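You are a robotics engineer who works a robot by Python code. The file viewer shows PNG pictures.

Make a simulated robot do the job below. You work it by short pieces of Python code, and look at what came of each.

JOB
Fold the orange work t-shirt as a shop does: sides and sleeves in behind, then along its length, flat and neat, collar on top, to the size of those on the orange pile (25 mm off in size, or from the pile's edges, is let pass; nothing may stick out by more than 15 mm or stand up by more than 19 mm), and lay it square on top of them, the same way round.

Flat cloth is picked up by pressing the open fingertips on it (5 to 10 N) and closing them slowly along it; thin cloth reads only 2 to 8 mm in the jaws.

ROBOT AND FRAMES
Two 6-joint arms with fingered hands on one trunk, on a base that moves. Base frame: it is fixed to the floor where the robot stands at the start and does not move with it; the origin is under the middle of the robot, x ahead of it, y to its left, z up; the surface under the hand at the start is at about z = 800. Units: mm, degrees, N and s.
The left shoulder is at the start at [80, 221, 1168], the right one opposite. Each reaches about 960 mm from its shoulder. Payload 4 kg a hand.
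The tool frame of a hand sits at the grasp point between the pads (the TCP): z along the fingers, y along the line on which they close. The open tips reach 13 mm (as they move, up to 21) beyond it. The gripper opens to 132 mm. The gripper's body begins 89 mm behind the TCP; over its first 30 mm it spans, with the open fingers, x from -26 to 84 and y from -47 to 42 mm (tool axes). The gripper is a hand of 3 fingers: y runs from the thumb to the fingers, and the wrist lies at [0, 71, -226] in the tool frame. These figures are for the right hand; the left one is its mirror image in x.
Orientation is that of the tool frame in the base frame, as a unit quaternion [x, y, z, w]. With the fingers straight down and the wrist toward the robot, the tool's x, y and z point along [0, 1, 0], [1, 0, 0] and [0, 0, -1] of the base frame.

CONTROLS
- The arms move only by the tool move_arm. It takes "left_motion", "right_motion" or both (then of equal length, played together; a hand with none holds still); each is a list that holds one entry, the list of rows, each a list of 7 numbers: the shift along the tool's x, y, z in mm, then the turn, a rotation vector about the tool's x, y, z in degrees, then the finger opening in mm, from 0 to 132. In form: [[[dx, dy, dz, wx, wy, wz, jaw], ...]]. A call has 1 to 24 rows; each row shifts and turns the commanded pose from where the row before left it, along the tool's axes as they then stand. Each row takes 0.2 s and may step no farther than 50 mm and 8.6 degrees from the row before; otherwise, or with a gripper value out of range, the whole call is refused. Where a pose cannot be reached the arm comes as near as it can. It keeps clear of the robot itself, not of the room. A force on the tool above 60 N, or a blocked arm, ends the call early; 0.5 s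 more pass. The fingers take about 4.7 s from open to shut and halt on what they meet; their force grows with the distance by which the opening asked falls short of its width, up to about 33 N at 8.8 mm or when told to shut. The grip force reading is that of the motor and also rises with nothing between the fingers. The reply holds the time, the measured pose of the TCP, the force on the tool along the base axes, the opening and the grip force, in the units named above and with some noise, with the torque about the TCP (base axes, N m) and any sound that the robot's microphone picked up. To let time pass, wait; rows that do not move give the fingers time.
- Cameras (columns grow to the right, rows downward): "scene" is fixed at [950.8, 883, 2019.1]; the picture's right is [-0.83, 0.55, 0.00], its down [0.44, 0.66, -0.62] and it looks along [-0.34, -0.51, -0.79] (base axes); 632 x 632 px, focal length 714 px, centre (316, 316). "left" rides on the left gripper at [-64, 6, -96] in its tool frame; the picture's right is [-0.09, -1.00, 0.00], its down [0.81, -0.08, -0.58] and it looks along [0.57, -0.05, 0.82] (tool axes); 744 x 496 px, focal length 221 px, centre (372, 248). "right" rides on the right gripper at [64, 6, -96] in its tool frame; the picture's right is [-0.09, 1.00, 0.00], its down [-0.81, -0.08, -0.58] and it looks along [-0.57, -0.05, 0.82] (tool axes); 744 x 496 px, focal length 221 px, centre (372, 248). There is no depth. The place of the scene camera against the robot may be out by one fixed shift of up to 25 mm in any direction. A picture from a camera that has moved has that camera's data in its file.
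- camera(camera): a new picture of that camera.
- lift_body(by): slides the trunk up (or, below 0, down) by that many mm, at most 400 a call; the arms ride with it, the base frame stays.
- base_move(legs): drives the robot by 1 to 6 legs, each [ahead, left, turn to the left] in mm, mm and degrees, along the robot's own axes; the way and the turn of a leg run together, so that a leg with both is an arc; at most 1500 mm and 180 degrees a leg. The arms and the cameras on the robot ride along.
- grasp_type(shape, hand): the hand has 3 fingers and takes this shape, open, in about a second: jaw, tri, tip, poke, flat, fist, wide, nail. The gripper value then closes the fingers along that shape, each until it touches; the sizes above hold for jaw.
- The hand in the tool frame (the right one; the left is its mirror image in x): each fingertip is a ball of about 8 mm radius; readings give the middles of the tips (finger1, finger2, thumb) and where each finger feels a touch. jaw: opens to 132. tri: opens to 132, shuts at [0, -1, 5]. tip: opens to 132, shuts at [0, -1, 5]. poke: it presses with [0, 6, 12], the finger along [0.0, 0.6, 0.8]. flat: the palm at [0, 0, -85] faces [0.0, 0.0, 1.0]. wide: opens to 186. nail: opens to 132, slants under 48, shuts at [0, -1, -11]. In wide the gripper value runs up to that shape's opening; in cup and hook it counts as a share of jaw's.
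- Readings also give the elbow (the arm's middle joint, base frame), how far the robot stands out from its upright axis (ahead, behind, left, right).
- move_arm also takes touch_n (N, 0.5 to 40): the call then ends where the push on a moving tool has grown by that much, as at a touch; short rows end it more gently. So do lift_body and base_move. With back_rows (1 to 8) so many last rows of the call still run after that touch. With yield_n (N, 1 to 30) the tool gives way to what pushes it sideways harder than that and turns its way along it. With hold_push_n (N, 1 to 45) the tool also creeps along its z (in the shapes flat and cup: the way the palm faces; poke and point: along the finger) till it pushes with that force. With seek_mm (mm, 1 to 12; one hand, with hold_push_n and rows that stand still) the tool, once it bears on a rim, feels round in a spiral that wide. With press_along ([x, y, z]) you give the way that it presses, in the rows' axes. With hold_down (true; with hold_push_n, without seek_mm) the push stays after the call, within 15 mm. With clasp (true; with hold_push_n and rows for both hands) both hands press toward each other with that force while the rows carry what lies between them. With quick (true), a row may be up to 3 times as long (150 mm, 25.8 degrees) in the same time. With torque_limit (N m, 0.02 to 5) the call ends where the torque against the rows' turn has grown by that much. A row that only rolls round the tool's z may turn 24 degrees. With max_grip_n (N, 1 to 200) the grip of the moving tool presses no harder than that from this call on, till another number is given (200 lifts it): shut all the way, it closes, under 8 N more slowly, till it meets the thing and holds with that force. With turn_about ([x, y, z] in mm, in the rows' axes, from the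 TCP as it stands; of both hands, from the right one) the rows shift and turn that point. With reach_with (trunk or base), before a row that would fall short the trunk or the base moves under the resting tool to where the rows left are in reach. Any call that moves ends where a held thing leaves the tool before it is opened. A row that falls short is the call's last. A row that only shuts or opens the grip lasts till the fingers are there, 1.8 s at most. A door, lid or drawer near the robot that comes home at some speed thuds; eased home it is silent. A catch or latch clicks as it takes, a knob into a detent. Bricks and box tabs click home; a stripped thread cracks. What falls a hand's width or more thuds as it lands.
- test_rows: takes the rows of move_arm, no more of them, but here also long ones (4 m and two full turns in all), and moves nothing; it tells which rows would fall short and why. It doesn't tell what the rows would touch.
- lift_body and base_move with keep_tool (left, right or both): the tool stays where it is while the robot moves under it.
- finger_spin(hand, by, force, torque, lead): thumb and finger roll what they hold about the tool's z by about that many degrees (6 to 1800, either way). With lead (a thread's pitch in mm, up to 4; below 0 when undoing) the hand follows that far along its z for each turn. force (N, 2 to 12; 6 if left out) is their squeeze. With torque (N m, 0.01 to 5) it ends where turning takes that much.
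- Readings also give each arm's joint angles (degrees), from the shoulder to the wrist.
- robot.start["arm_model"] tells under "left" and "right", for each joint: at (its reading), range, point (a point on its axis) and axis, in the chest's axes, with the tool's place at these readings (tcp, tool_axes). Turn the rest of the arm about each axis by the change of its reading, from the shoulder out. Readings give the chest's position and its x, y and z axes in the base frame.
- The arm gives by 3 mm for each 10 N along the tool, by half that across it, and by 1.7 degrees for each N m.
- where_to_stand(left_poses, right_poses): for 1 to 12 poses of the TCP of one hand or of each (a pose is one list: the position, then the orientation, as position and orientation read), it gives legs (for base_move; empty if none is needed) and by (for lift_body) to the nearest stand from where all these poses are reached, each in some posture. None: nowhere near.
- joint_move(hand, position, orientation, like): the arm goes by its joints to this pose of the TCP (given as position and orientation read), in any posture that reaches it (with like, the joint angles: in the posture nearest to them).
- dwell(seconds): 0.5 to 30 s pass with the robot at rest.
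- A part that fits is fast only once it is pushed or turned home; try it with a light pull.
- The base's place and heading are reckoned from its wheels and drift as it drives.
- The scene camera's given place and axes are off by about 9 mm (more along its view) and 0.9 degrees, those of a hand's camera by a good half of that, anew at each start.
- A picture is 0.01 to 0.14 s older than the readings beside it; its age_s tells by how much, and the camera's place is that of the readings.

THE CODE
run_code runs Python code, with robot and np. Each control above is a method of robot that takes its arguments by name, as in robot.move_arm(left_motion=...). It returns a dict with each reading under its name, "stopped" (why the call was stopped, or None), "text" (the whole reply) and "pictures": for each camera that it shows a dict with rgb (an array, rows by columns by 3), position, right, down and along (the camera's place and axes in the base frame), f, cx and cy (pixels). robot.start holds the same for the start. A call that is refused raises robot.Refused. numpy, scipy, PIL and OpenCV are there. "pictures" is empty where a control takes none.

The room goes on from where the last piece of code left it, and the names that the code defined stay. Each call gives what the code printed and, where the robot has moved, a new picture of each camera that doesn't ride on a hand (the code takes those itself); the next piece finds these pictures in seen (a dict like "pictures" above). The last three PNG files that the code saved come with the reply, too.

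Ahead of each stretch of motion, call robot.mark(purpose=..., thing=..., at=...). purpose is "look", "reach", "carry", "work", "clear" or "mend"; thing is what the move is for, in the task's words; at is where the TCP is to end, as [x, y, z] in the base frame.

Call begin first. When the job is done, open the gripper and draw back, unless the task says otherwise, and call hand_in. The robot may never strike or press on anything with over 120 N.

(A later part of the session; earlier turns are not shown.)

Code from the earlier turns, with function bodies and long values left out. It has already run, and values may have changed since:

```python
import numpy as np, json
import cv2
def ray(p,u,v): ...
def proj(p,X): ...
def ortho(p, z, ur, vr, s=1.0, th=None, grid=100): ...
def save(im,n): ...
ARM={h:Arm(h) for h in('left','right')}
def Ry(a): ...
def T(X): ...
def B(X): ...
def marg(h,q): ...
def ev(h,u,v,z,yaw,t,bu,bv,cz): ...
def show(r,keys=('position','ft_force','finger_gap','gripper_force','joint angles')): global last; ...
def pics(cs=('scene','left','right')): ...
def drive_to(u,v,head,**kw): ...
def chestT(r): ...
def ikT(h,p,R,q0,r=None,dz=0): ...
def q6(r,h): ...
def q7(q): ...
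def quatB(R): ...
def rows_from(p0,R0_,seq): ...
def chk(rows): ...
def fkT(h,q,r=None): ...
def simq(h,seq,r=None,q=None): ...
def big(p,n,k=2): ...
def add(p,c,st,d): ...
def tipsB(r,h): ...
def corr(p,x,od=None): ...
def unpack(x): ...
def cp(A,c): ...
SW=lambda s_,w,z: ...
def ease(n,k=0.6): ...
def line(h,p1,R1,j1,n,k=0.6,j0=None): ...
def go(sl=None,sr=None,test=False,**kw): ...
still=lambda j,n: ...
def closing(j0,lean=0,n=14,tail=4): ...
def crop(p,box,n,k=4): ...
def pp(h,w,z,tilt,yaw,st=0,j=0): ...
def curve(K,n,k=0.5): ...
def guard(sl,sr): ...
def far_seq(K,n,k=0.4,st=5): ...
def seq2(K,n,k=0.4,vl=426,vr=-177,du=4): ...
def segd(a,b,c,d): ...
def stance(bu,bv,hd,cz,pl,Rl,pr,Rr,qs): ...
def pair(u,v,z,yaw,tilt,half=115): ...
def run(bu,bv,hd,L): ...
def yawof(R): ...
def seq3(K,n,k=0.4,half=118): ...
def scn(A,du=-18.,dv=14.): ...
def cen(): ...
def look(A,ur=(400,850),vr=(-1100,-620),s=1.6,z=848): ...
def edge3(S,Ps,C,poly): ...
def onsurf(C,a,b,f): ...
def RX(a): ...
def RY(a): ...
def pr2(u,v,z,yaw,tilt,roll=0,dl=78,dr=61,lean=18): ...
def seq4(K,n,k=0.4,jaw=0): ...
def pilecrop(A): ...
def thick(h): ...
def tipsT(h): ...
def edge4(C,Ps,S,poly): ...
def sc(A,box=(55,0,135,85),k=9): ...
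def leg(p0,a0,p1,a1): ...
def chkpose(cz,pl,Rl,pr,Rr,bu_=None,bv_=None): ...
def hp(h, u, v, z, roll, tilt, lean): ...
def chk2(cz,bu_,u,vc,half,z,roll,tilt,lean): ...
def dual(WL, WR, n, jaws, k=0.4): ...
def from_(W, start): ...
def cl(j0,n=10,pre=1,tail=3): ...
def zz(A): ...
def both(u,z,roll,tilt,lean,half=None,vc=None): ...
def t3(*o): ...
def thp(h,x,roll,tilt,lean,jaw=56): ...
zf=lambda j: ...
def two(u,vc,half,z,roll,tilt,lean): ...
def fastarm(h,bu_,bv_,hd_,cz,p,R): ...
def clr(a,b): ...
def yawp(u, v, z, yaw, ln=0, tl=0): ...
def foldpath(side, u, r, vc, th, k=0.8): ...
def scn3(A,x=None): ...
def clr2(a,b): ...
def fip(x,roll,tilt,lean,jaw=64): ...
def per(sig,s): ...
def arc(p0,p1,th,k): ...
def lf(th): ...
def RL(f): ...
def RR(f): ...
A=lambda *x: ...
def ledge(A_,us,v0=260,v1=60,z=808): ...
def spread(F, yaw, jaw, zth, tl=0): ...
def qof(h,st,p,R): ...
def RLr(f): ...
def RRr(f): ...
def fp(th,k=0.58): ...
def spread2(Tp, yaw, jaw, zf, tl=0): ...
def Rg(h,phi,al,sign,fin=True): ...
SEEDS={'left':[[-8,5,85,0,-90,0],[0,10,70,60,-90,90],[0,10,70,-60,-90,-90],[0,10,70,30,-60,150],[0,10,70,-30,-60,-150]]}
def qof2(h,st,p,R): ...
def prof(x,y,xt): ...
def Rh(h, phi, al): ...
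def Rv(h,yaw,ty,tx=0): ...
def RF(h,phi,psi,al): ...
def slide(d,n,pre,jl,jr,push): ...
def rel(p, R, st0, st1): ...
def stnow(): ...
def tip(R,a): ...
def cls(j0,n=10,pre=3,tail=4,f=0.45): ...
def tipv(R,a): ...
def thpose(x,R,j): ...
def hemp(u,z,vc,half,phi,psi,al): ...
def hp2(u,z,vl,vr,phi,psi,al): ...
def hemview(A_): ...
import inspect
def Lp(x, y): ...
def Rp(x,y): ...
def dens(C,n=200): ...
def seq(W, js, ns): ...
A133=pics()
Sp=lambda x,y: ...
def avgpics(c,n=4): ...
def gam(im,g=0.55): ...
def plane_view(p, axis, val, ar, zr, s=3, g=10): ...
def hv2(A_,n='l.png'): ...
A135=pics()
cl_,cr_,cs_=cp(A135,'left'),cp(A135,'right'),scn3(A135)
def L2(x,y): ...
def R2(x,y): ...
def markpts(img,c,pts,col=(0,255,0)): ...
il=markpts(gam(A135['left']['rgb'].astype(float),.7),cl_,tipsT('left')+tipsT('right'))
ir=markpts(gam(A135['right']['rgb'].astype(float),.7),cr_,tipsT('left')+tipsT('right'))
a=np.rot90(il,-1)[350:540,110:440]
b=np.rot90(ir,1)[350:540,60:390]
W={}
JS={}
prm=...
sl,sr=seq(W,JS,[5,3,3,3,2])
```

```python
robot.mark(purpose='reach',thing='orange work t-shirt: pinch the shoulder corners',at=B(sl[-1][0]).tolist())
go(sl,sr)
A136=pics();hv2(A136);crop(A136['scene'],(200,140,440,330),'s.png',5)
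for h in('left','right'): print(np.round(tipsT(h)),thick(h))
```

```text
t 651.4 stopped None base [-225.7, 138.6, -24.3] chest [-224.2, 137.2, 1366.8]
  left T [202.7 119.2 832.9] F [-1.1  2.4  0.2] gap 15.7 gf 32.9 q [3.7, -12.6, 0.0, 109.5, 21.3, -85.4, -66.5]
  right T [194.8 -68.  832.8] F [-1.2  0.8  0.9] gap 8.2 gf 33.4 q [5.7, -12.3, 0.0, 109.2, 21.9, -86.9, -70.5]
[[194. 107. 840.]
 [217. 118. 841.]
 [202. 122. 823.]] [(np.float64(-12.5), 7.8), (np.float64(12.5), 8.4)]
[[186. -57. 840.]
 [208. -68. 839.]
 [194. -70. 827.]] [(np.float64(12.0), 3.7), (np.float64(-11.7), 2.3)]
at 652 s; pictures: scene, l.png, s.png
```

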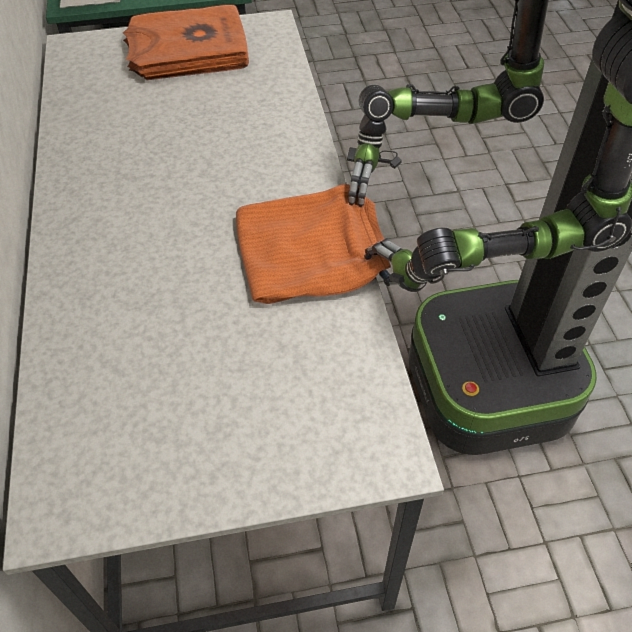

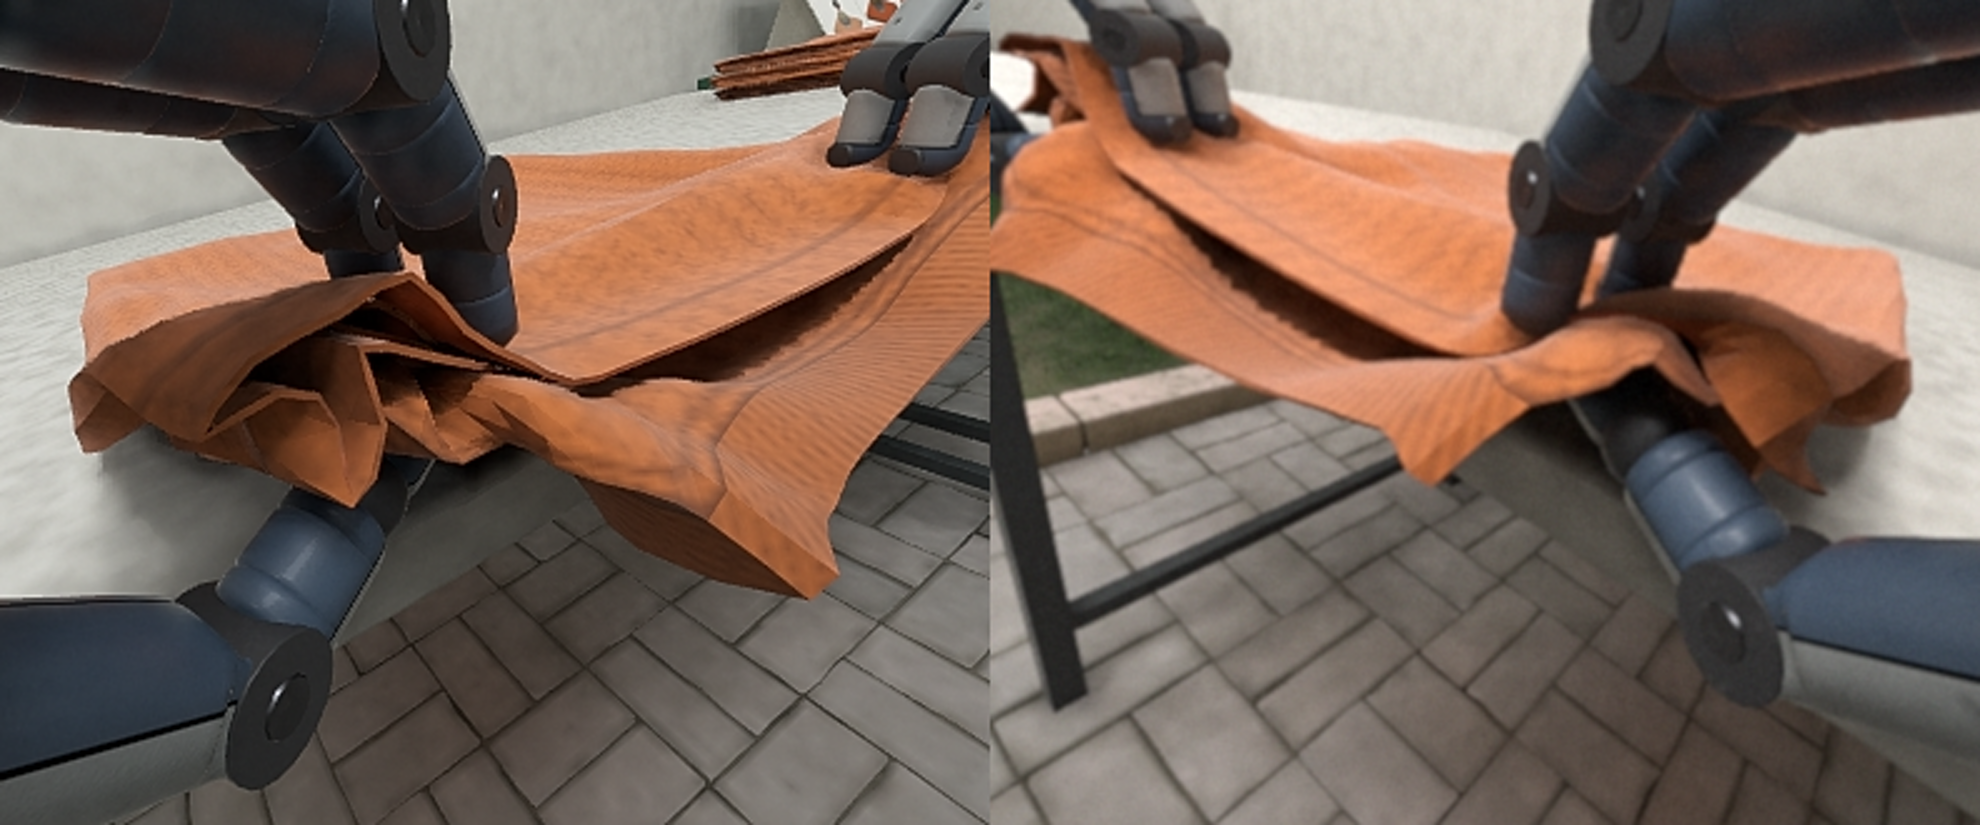

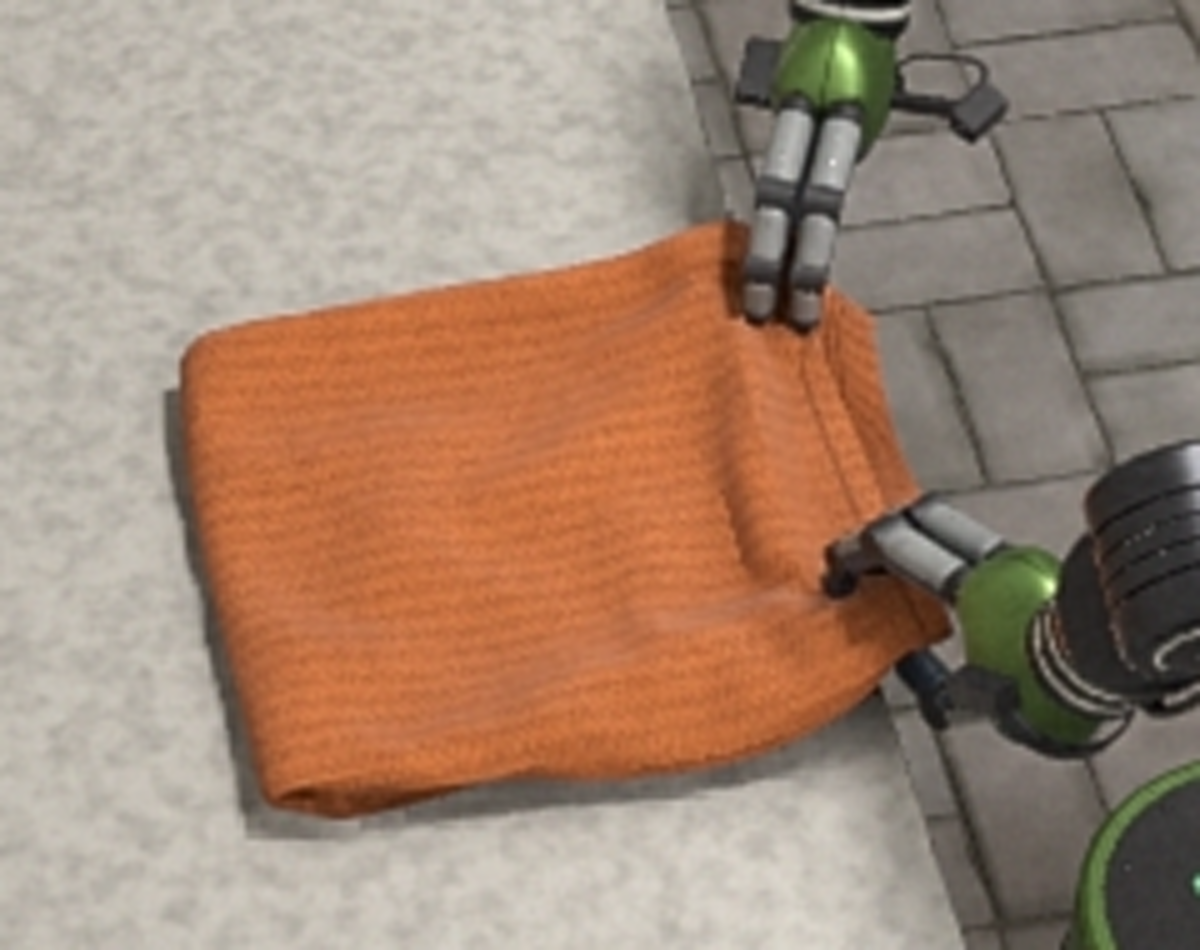

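```python
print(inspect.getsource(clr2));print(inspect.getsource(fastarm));print(SEEDS);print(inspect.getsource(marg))
print(stnow())
for st in [(-100,-850,0,1300),(-100,-850,0,1400),(-100,-850,0,1220)]:
    print(st)
    for ps in(120,135,150,165):
        print(' psi',ps,[(al,[qof2(h,st,A(u,-850+s*dv,880),RF(h,64,ps,al))[0] for u,dv in((650,96),(715,115)) for h,s in(('left',1),('right',-1))]) for al in(40,50,60,70)])
```

```text
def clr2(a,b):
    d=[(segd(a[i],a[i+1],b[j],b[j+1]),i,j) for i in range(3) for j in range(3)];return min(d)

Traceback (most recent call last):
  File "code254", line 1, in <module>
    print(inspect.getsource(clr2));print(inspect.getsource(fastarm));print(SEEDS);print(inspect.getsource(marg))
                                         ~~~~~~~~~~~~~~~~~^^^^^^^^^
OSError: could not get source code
at 652 s; pictures: none, as the robot has not moved
```

```python
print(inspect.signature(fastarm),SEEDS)
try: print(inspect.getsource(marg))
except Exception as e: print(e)
print(stnow())
for st in [(-100,-850,0,1300),(-100,-850,0,1400),(-100,-850,0,1220)]:
    print(st)
    for ps in(120,135,150,165):
        print(' psi',ps,[(al,[qof2(h,st,A(u,-850+s*dv,880),RF(h,64,ps,al))[0] for u,dv in((650,96),(715,115)) for h,s in(('left',1),('right',-1))]) for al in(40,50,60,70)])
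```

```text
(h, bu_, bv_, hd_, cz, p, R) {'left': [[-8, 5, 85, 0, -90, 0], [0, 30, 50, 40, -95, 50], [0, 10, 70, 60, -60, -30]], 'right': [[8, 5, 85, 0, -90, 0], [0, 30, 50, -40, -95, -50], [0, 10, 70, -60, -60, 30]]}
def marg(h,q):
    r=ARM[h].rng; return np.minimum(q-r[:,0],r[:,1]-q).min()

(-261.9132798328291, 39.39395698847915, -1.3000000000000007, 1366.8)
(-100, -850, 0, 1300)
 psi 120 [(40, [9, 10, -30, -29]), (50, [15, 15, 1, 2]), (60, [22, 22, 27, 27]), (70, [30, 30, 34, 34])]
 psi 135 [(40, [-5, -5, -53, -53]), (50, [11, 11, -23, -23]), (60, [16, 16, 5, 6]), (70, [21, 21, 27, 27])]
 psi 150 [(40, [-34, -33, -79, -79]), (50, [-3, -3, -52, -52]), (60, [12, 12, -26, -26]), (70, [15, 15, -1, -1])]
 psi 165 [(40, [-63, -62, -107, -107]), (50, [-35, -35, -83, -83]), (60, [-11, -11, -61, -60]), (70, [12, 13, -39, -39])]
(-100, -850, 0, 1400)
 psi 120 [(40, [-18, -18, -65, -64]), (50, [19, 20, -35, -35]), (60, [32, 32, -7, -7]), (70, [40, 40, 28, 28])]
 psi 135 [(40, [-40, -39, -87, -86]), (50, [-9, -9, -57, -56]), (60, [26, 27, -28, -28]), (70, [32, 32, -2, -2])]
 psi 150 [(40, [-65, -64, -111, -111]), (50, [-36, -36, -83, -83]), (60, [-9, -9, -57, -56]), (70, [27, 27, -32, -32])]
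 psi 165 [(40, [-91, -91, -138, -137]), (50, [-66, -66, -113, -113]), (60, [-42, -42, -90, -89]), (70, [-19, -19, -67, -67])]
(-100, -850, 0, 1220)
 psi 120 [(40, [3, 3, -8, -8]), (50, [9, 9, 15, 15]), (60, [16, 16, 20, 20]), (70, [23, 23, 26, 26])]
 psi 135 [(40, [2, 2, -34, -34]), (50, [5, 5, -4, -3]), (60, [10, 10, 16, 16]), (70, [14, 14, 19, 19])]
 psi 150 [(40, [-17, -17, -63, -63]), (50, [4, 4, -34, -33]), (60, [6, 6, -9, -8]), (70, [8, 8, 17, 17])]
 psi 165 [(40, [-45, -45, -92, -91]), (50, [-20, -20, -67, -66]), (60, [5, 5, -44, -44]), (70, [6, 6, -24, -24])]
at 652 s; pictures: none, as the robot has not moved
```

```python
st=stnow()
def mg(st,u,z,vc,dv,ps,al,phi=64): return min(qof2(h,st,A(u,vc+s*dv,z),RF(h,phi,ps,al))[0] for h,s in(('left',1),('right',-1)))
for u,z,ps in((190,880,10),(195,950,30),(215,1050,55),(240,1130,70),(240,1195,70),(240,1195,85),(190,1195,80)):
    print(u,z,ps,[(al,mg(st,u,z,27,96,ps,al)) for al in(-25,-10,5,20,35,50)])
st2=(-100,-850,0,1310)
for u,z,ps in((355,1195,80),(355,1150,85),(430,1090,90),(500,1020,100),(570,950,115),(620,905,130),(650,880,140)):
    print(u,z,ps,[(al,mg(st2,u,z,-850,96,ps,al)) for al in(20,35,50,60,70)])
```

```text
190 880 10 [(-25, 9), (-10, 19), (5, 27), (20, 32), (35, 35), (50, 33)]
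195 950 30 [(-25, -81), (-10, -32), (5, 4), (20, 16), (35, 28), (50, 38)]
215 1050 55 [(-25, -201), (-10, -147), (5, -84), (20, -21), (35, 11), (50, 23)]
240 1130 70 [(-25, -241), (-10, -190), (5, -127), (20, -63), (35, 0), (50, 11)]
240 1195 70 [(-25, -231), (-10, -189), (5, -132), (20, -71), (35, -9), (50, 5)]
240 1195 85 [(-25, -197), (-10, -168), (5, -128), (20, -81), (35, -30), (50, 5)]
190 1195 80 [(-25, -191), (-10, -166), (5, -131), (20, -83), (35, -31), (50, -17)]
355 1195 80 [(20, -70), (35, -27), (50, -24), (60, -49), (70, -67)]
355 1150 85 [(20, -78), (35, -32), (50, -12), (60, -36), (70, -53)]
430 1090 90 [(20, -78), (35, -25), (50, 7), (60, 9), (70, 5)]
500 1020 100 [(20, -74), (35, -19), (50, 8), (60, 17), (70, 22)]
570 950 115 [(20, -68), (35, -14), (50, 8), (60, 16), (70, 24)]
620 905 130 [(20, -48), (35, 1), (50, 8), (60, 14), (70, 20)]
650 880 140 [(20, -88), (35, -35), (50, 12), (60, 15), (70, 19)]
at 652 s; pictures: none, as the robot has not moved
```

```python
for cz in(1340,1420,1500,1580):
    st2=(-100,-850,0,cz);print(cz)
    for u,z in((360,1185),(420,1100)):
        for ps in(40,70,100):
            print('  ',u,z,ps,[(al,mg(st2,u,z,-850,96,ps,al)) for al in(25,35,45,55,65)])
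    print('   end',[(u,z,ps,al,mg(st2,u,z,-850,96,ps,al)) for u,z,ps,al in((500,1020,100,50),(570,950,115,55),(610,910,125,60),(650,880,140,65))])
print(qof2('left',(-100,-850,0,1310),A(355,-754,1195),RF('left',64,80,50)),ARM['left'].rng)
```

```text
1340
   360 1185 40 [(25, -5), (35, 5), (45, 5), (55, 6), (65, 9)]
   360 1185 70 [(25, -53), (35, -14), (45, 0), (55, -17), (65, -27)]
   360 1185 100 [(25, -58), (35, -39), (45, -20), (55, -12), (65, -41)]
   420 1100 40 [(25, 6), (35, 17), (45, 23), (55, 25), (65, 28)]
   420 1100 70 [(25, -35), (35, 2), (45, 13), (55, 13), (65, 12)]
   420 1100 100 [(25, -66), (35, -35), (45, -3), (55, 7), (65, 7)]
   end [(500, 1020, 100, 50, 10), (570, 950, 115, 55, 14), (610, 910, 125, 60, 18), (650, 880, 140, 65, 20)]
1420
   360 1185 40 [(25, 3), (35, 14), (45, 15), (55, 17), (65, 20)]
   360 1185 70 [(25, -44), (35, -2), (45, 7), (55, 5), (65, 4)]
   360 1185 100 [(25, -70), (35, -42), (45, -12), (55, 2), (65, -14)]
   420 1100 40 [(25, 11), (35, 22), (45, 34), (55, 38), (65, 41)]
   420 1100 70 [(25, -19), (35, 6), (45, 18), (55, 23), (65, 23)]
   420 1100 100 [(25, -61), (35, -25), (45, 3), (55, 13), (65, 15)]
   end [(500, 1020, 100, 50, 15), (570, 950, 115, 55, 20), (610, 910, 125, 60, 25), (650, 880, 140, 65, 27)]
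1500
   360 1185 40 [(25, 9), (35, 20), (45, 26), (55, 30), (65, 34)]
   360 1185 70 [(25, -28), (35, 4), (45, 16), (55, 15), (65, 16)]
   360 1185 100 [(25, -67), (35, -33), (45, 1), (55, 10), (65, 6)]
   420 1100 40 [(25, 17), (35, 27), (45, 37), (55, 46), (65, 53)]
   420 1100 70 [(25, 1), (35, 11), (45, 24), (55, 36), (65, 36)]
   420 1100 100 [(25, -49), (35, -9), (45, 8), (55, 19), (65, 25)]
   end [(500, 1020, 100, 50, 21), (570, 950, 115, 55, 27), (610, 910, 125, 60, 34), (650, 880, 140, 65, -21)]
1580
   360 1185 40 [(25, 15), (35, 24), (45, 34), (55, 44), (65, 44)]
   360 1185 70 [(25, -8), (35, 9), (45, 21), (55, 28), (65, 29)]
   360 1185 100 [(25, -56), (35, -18), (45, 6), (55, 18), (65, 17)]
   420 1100 40 [(25, 24), (35, 32), (45, 39), (55, 46), (65, 50)]
   420 1100 70 [(25, 7), (35, 17), (45, 29), (55, 41), (65, 49)]
   420 1100 100 [(25, -30), (35, 3), (45, 13), (55, 25), (65, 37)]
   end [(500, 1020, 100, 50, 27), (570, 950, 115, 55, 36), (610, 910, 125, 60, -17), (650, 880, 140, 65, -65)]
(-23, [14.0, 11.0, 147.0, 82.0, -112.0, 52.0]) [[-107.  107.]
 [ -66.  124.]
 [   2.  147.]
 [-164.  164.]
 [-115.  115.]
 [-172.  172.]]
at 652 s; pictures: none, as the robot has not moved
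```

```python
robot.mark(purpose='carry',thing='folded orange work t-shirt',at=B(A(228,121,1195)).tolist())
def hp3(u,z,vc,dv,ps,al,du=3.,phi=64):
    # du: the left grip lies that much nearer to the top edge than the right one
    return (A(u+du,vc+dv,z),RF('left',phi,ps,al)),(A(u-du,vc-dv,z),RF('right',phi,ps,al))
wp=[hp3(188,868,26.5,94.5,8,-10,3),hp3(196,950,27,94.5,25,15,1),hp3(216,1050,27,94.5,42,32,0),hp3(230,1145,27,94.5,50,41,0)]
sl,sr=dual([w[0] for w in wp],[w[1] for w in wp],24,0,k=0.3)
print([qof2('left',stnow(),*s_[:2])[0] for s_ in sl[::3]+sl[-1:]],[qof2('right',stnow(),*s_[:2])[0] for s_ in sr[::3]+sr[-1:]])
if guard(sl,sr):
    go(sl,sr)
    A137=pics()
    save(np.hstack([A137['left']['rgb'],A137['right']['rgb']]),'l.png');crop(A137['scene'],(230,60,500,330),'s.png',4)
```

```text
[29, 26, 23, 20, 18, 17, 18, 16, 13] [27, 24, 20, 17, 15, 15, 15, 16, 15]
t 658.7 stopped None base [-225.7, 138.6, -24.3] chest [-224.0, 137.1, 1366.8]
  left T [ 229.2  120.5 1145.3] F [-1.8  0.2 -5.3] gap 15.7 gf 33.4 q [13.1, -9.3, 0.0, 134.6, 71.1, -95.9, -8.1]
  right T [ 230.8  -67.4 1145.1] F [-0.3  0.1  1. ] gap 8.3 gf 33.0 q [14.5, -6.9, 0.0, 132.4, 73.2, -99.1, -8.6]
at 659 s; pictures: scene, l.png, s.png
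```

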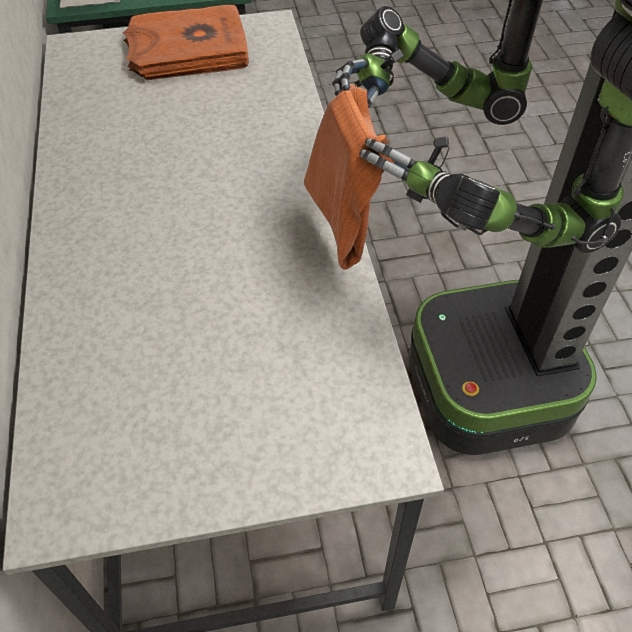

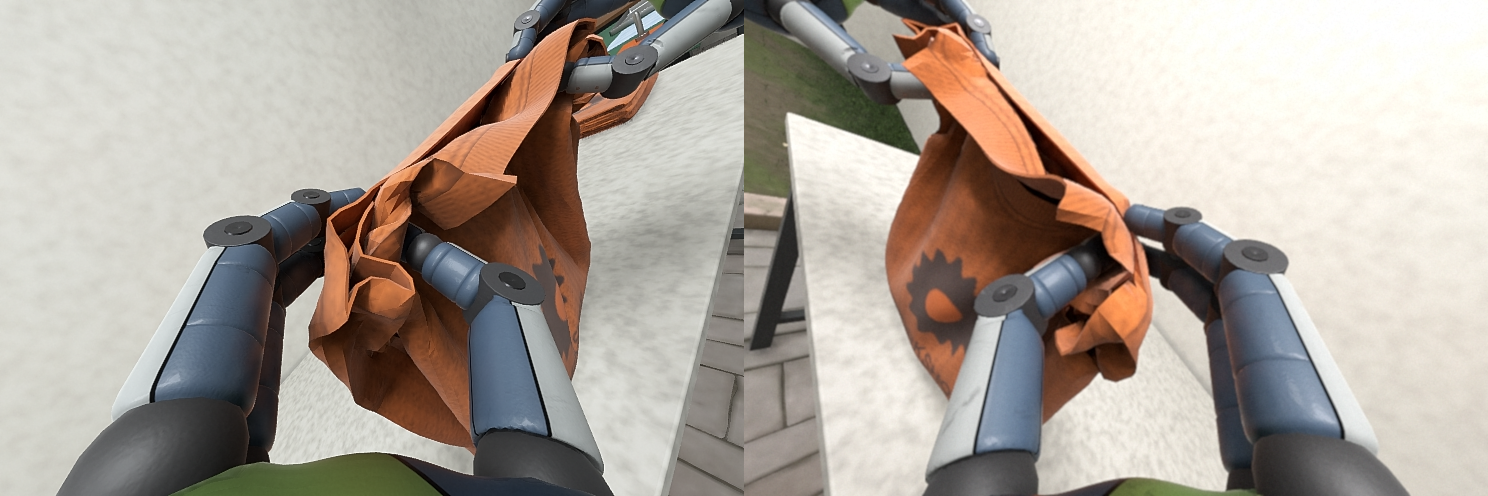

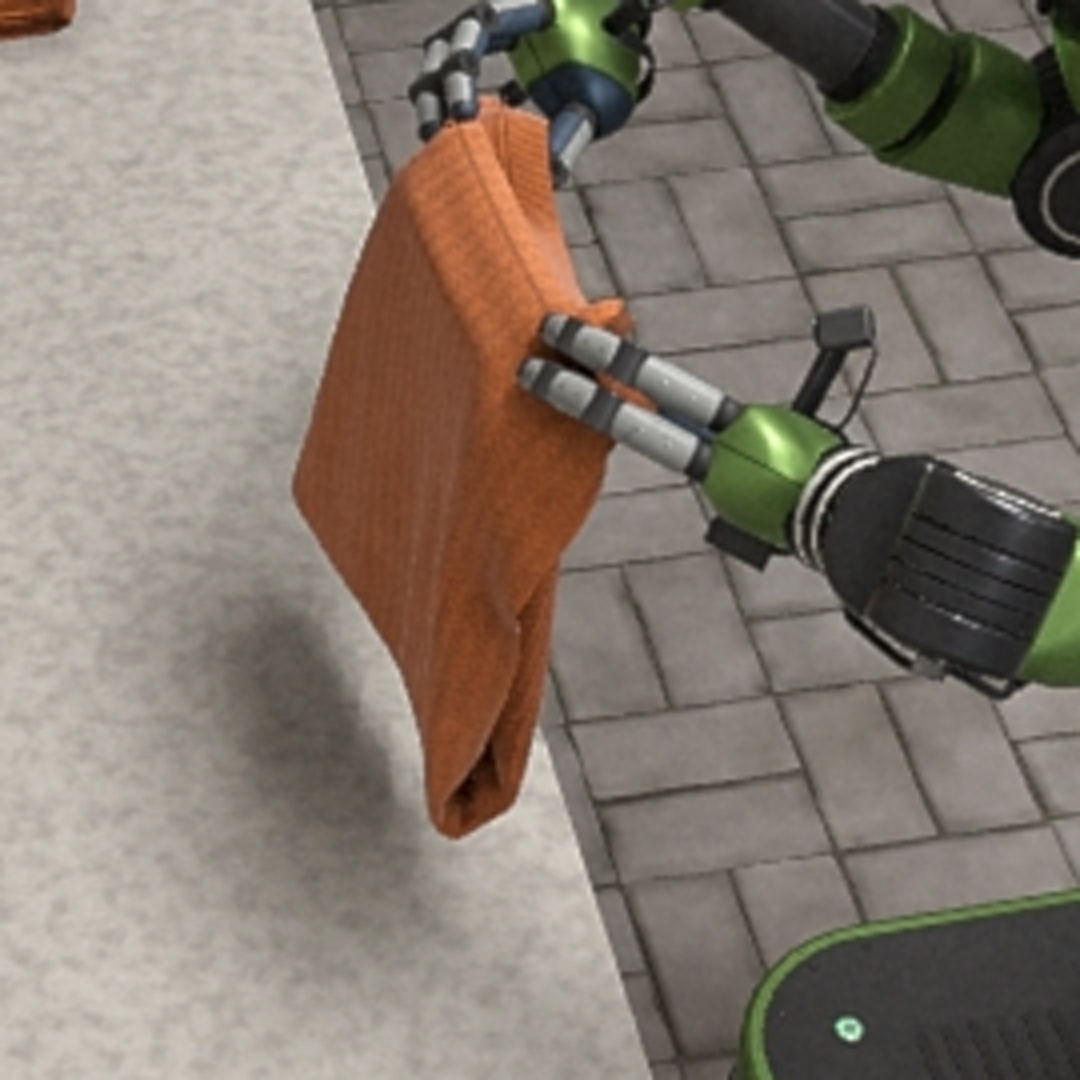

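```python
cl_,cr_,cs_=cp(A137,'left'),cp(A137,'right'),scn3(A137)
save(ortho(cs_,855,(300,780),(-1050,-650),2.5,grid=50),'o.png')
a=np.rot90(A137['left']['rgb'],-1)[280:680,:];b=np.rot90(A137['right']['rgb'],1)[280:680,:]
save(cv2.resize(np.hstack([a,b]),None,fx=2,fy=2,interpolation=cv2.INTER_CUBIC),'l.png')
print(T(cl_['position']),T(cr_['position']),T(cs_['position']))
```

```text
[ 129.5  168.3 1171.8] [ 126.9 -105.1 1176.3] [ 540.1 1162.2 2026. ]
at 659 s; pictures: o.png, l.png
```

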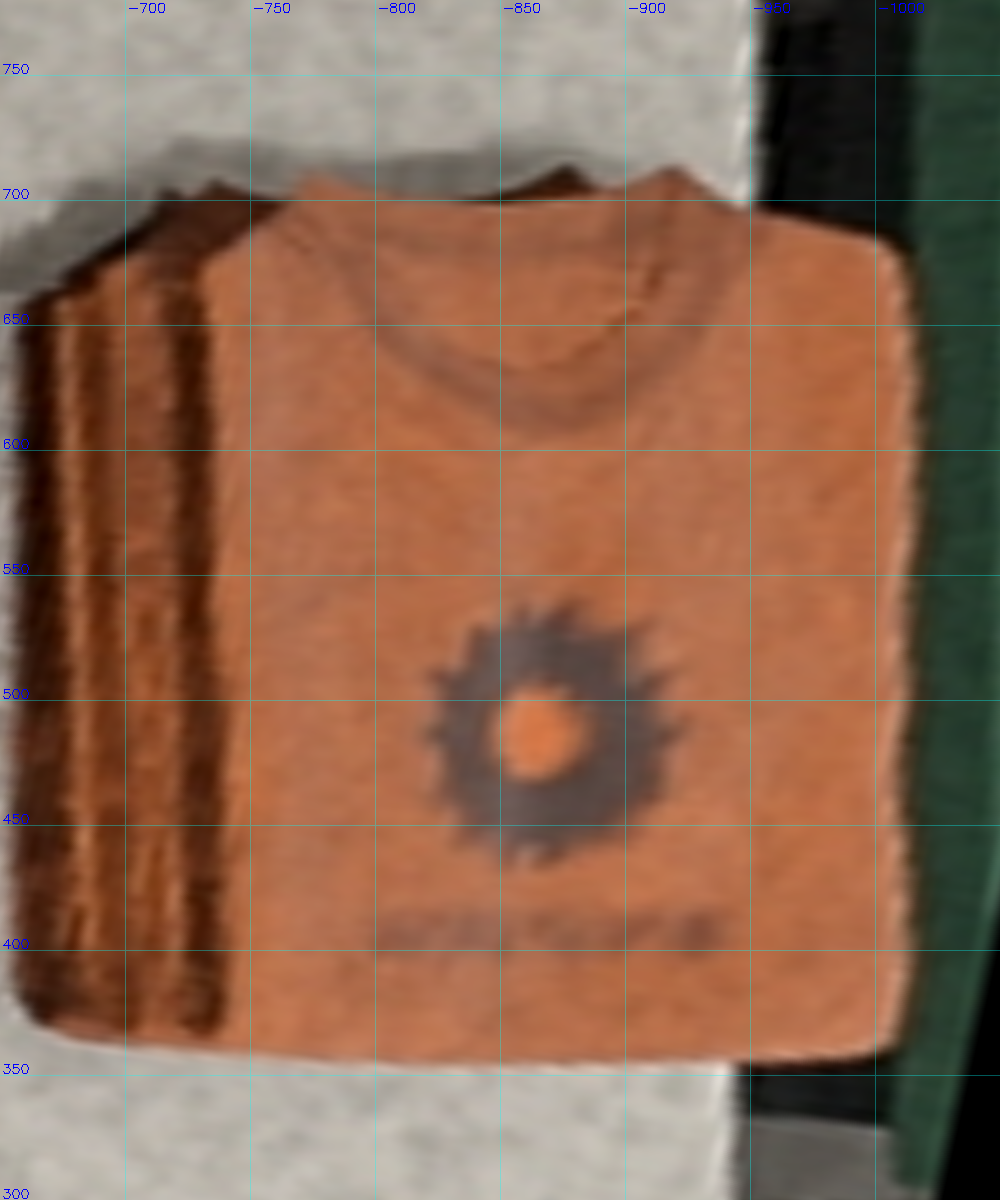

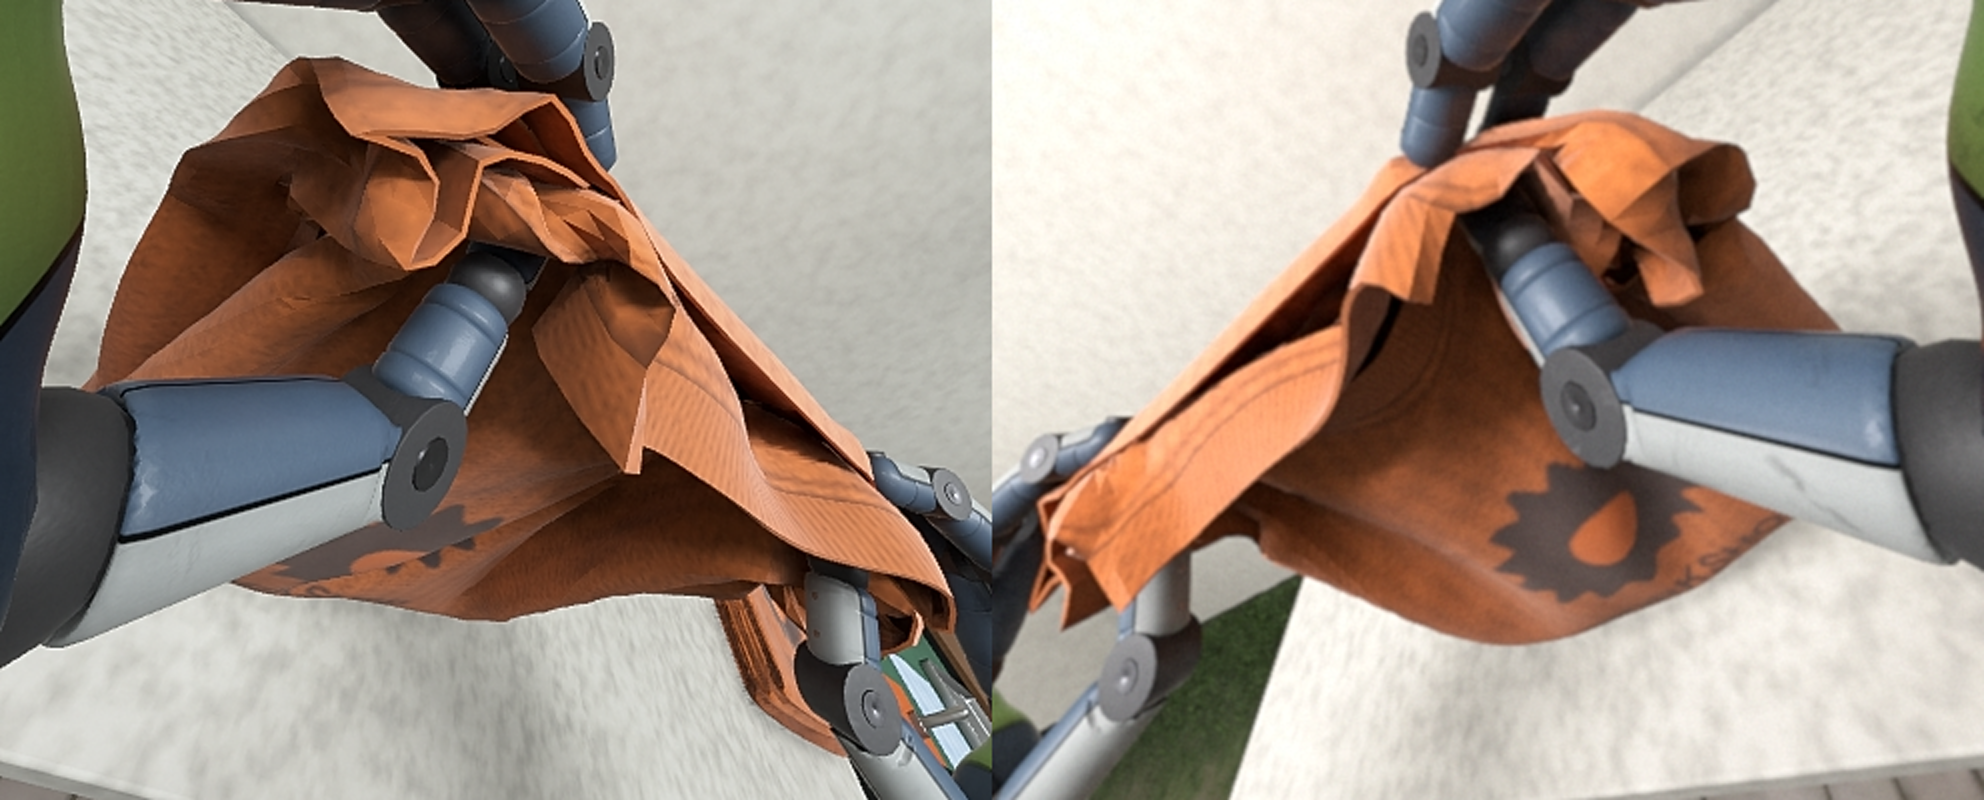

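```python
robot.mark(purpose='carry',thing='folded orange work t-shirt to the orange pile',at=B(A(377,-772,1192)).tolist())
show(robot.lift_body(by=46))
st=stnow();lg=leg(A(st[0],st[1]),st[2],A(-118,-855),st[2]);print(lg)
r=robot.base_move(legs=[lg]);show(r);print(r['text'][:300]);print(stnow())
A138=pics()
save(np.hstack([A138['left']['rgb'],A138['right']['rgb']]),'l.png');crop(A138['scene'],(60,0,400,200),'s.png',4)
```

```text
t 660.7 stopped None base [-225.7, 138.6, -24.3] chest [-224.2, 137.2, 1413.2]
  left T [ 229.1  120.7 1190.6] F [-1.6  0.5 -5.6] gap 15.7 gf 32.5 q [13.1, -9.4, 0.0, 134.5, 71.1, -95.9, -8.2]
  right T [ 230.1  -66.6 1190.5] F [-0.2  0.2  0.4] gap 8.3 gf 32.8 q [14.4, -7.0, 0.0, 132.4, 73.0, -99.0, -8.8]
[164.16765194393773, -890.898739736995, 0.0]
t 665.9 stopped None base [-447.7, -752.7, -25.1] chest [-444.3, -752.9, 1412.9]
  left T [ 375.3 -791.7 1191.3] F [-1.9  0.3 -5.5] gap 15.7 gf 33.0 q [13.1, -9.4, 0.0, 134.6, 71.1, -95.9, -8.1]
  right T [ 373.6 -979.5 1190.8] F [-0.4  0.3  0.9] gap 8.3 gf 32.8 q [14.5, -7.0, 0.0, 132.4, 73.1, -99.0, -8.8]
time: 665.9
left_position: [36.1, -875.4, 1191.3]
left_orientation: [0.537, 0.356, -0.144, 0.751]
left_ft_force: [-1.6, 1.0, -5.5]
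left_wrist_torque: [-0.61, -0.24, 0.18]
left_finger_gap: 15.7
left_gripper_force: 33.0
left_shape: jaw
left_fingertips: [[-11.4, 10.4, 4.1], [12.5, 10.7, 3.3], [-0.8, -8
(-118.00670247678116, -867.7943294182998, -2.1000000000000014, 1412.9)
at 666 s; pictures: scene, l.png, s.png
```

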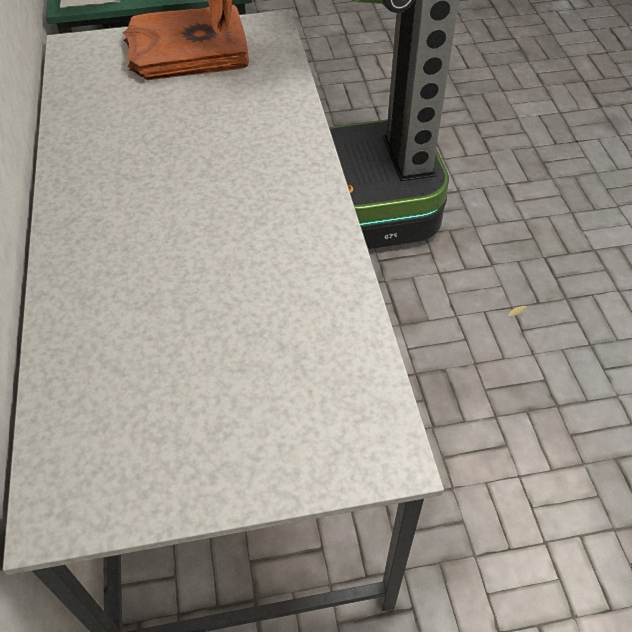

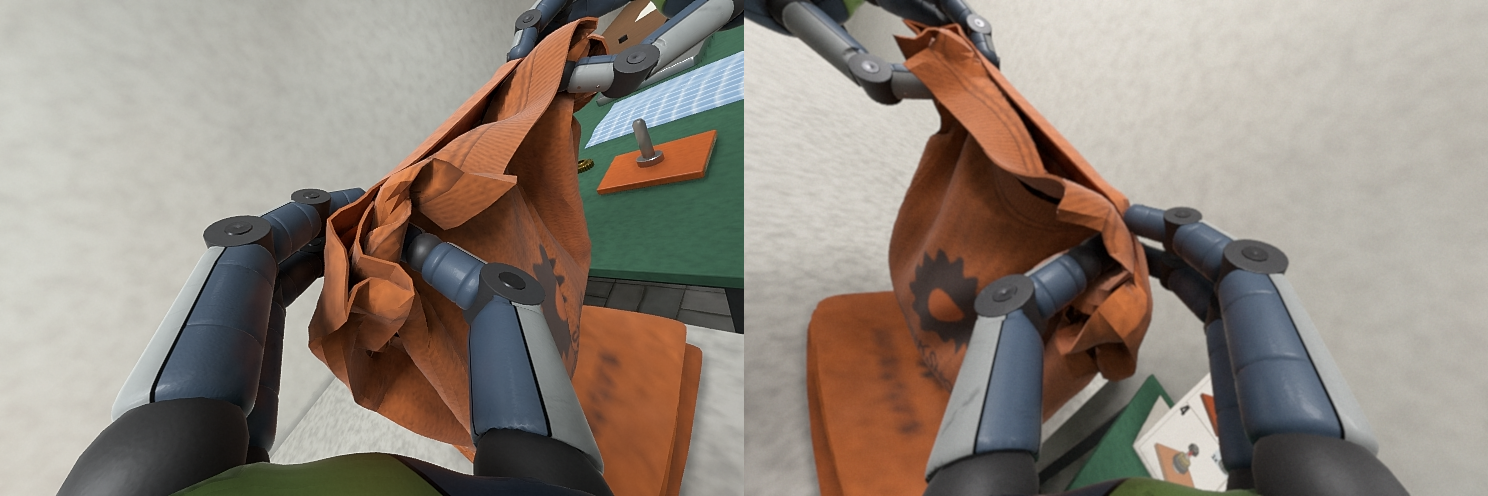

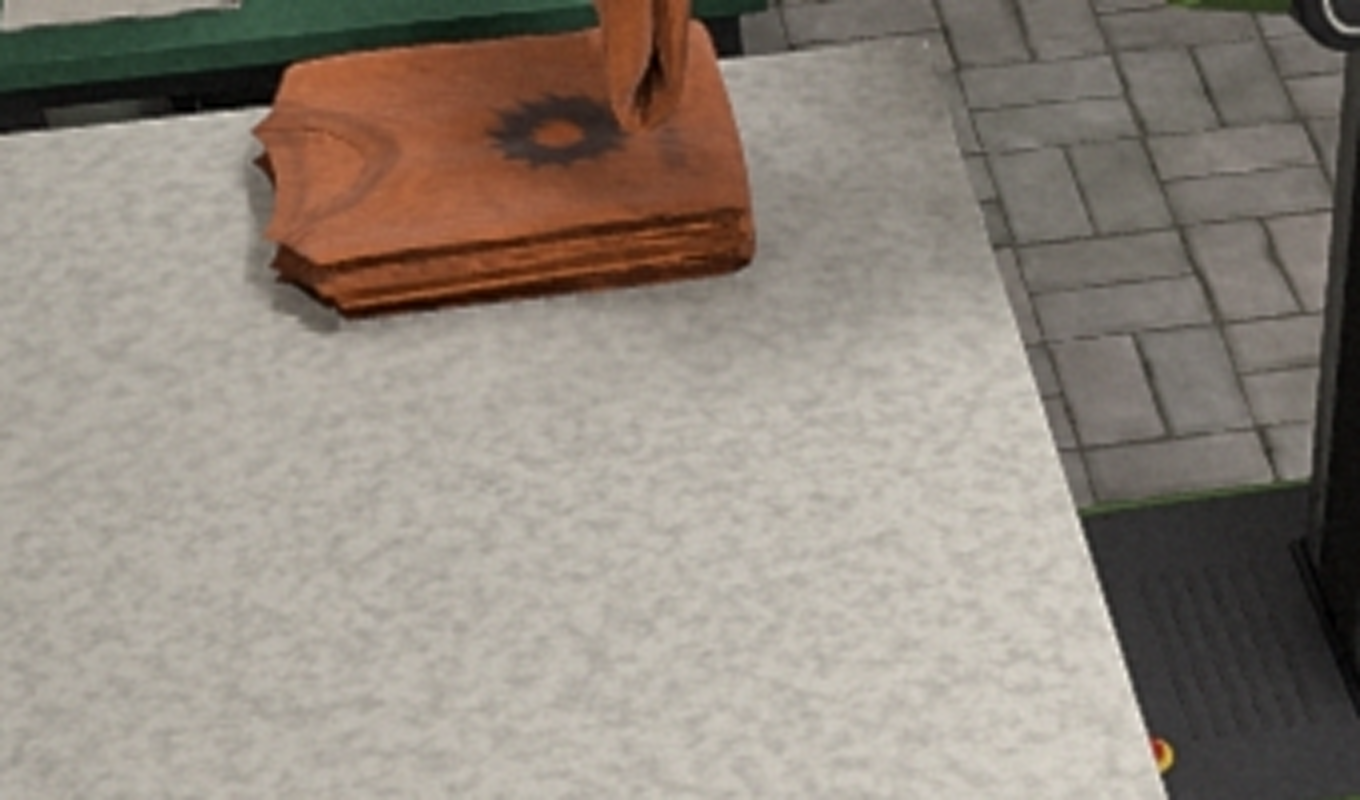

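```python
cl_,cr_,cs_=cp(A138,'left'),cp(A138,'right'),scn3(A138)
save(np.vstack([ortho(cl_,853,(280,520),(-1090,-670),2.5,grid=20),ortho(cr_,853,(280,520),(-1090,-670),2.5,grid=20)]),'o.png')
save(ortho(cs_,853,(300,780),(-1090,-650),2.4,grid=50),'s.png')
print(T(cl_['position']),T(cr_['position']))
```

```text
[ 276.8 -744.3 1218.1] [  269.4 -1017.5  1222.5]
at 666 s; pictures: o.png, s.png
```

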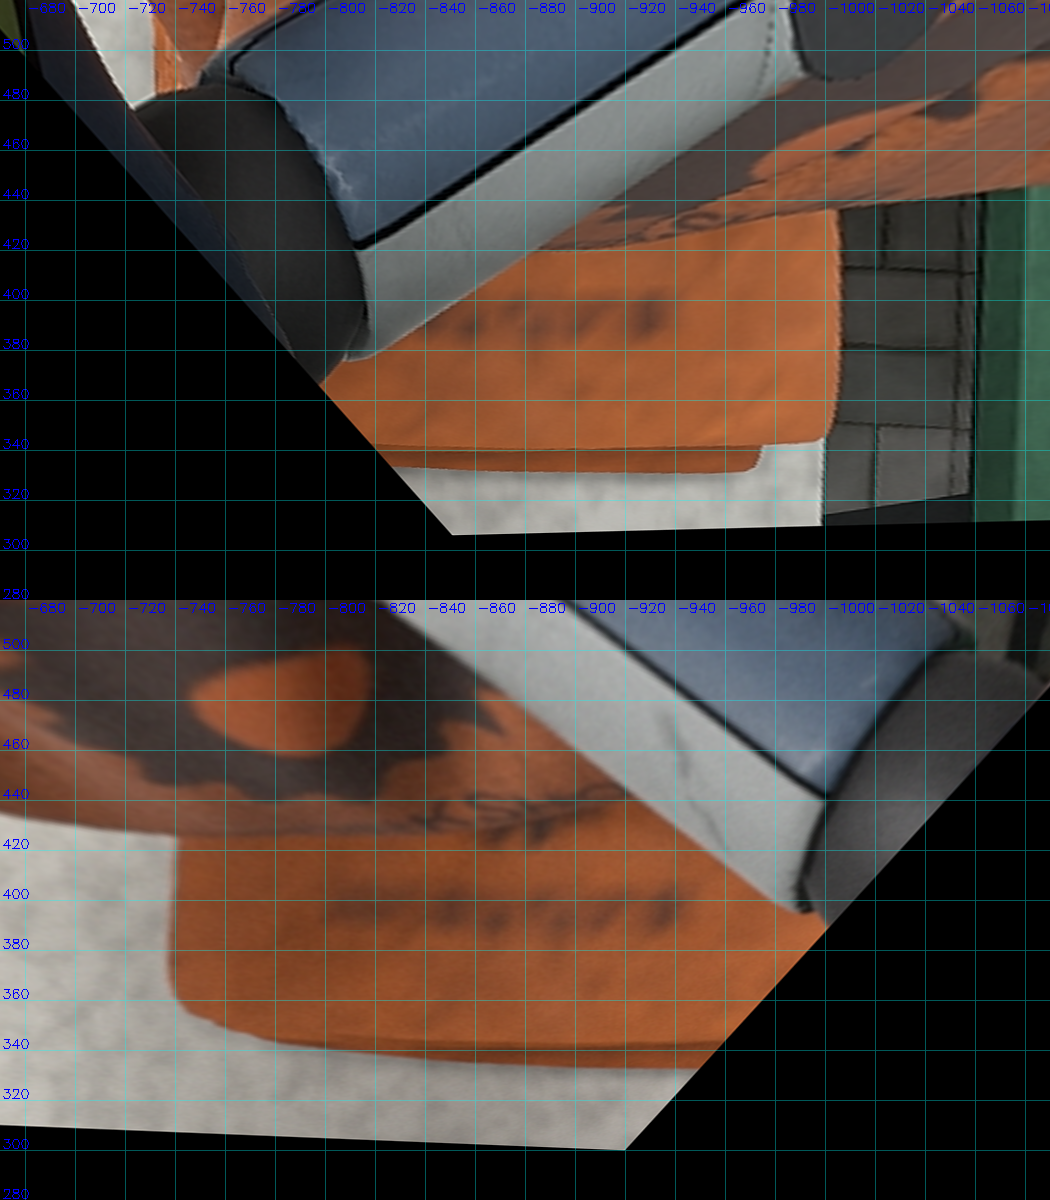

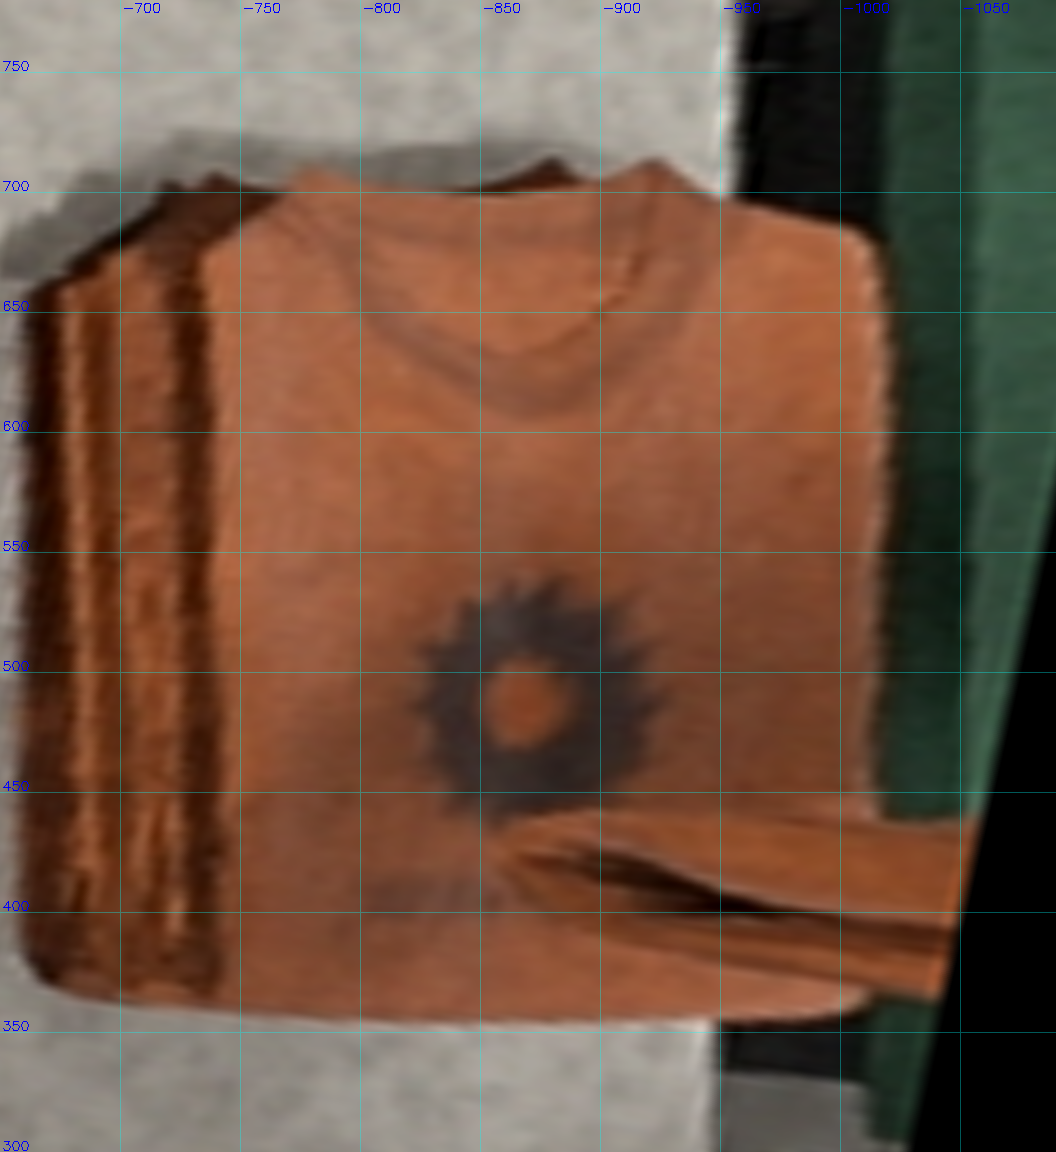

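```python
save(np.vstack([ortho(cl_,930,(330,560),(-1090,-670),2.5,grid=20),ortho(cr_,930,(330,560),(-1090,-670),2.5,grid=20)]),'o.png')
c7=scn3(A137)
def hitz(c,x,y,z):
    d=ray(c,x,y);P=np.array(c['position']);return T(P+d*(z-P[2])/d[2]).round()
for z in(850,860,870,880): print(z,hitz(c7,230+455/4,60+837/4,z),hitz(c7,230+293/4,60+492/4,z))
for z in(895,905,915,925): print(z,hitz(cs_,60+635/4,130/4,z))
```

```text
850 [277. 147. 850.] [ 309. -148.  850.]
860 [279. 156. 860.] [ 311. -137.  860.]
870 [281. 165. 870.] [ 313. -126.  870.]
880 [283. 173. 880.] [ 315. -114.  880.]
895 [ 434. -789.  895.]
905 [ 434. -772.  905.]
915 [ 435. -755.  915.]
925 [ 436. -737.  925.]
at 666 s; pictures: o.png
```

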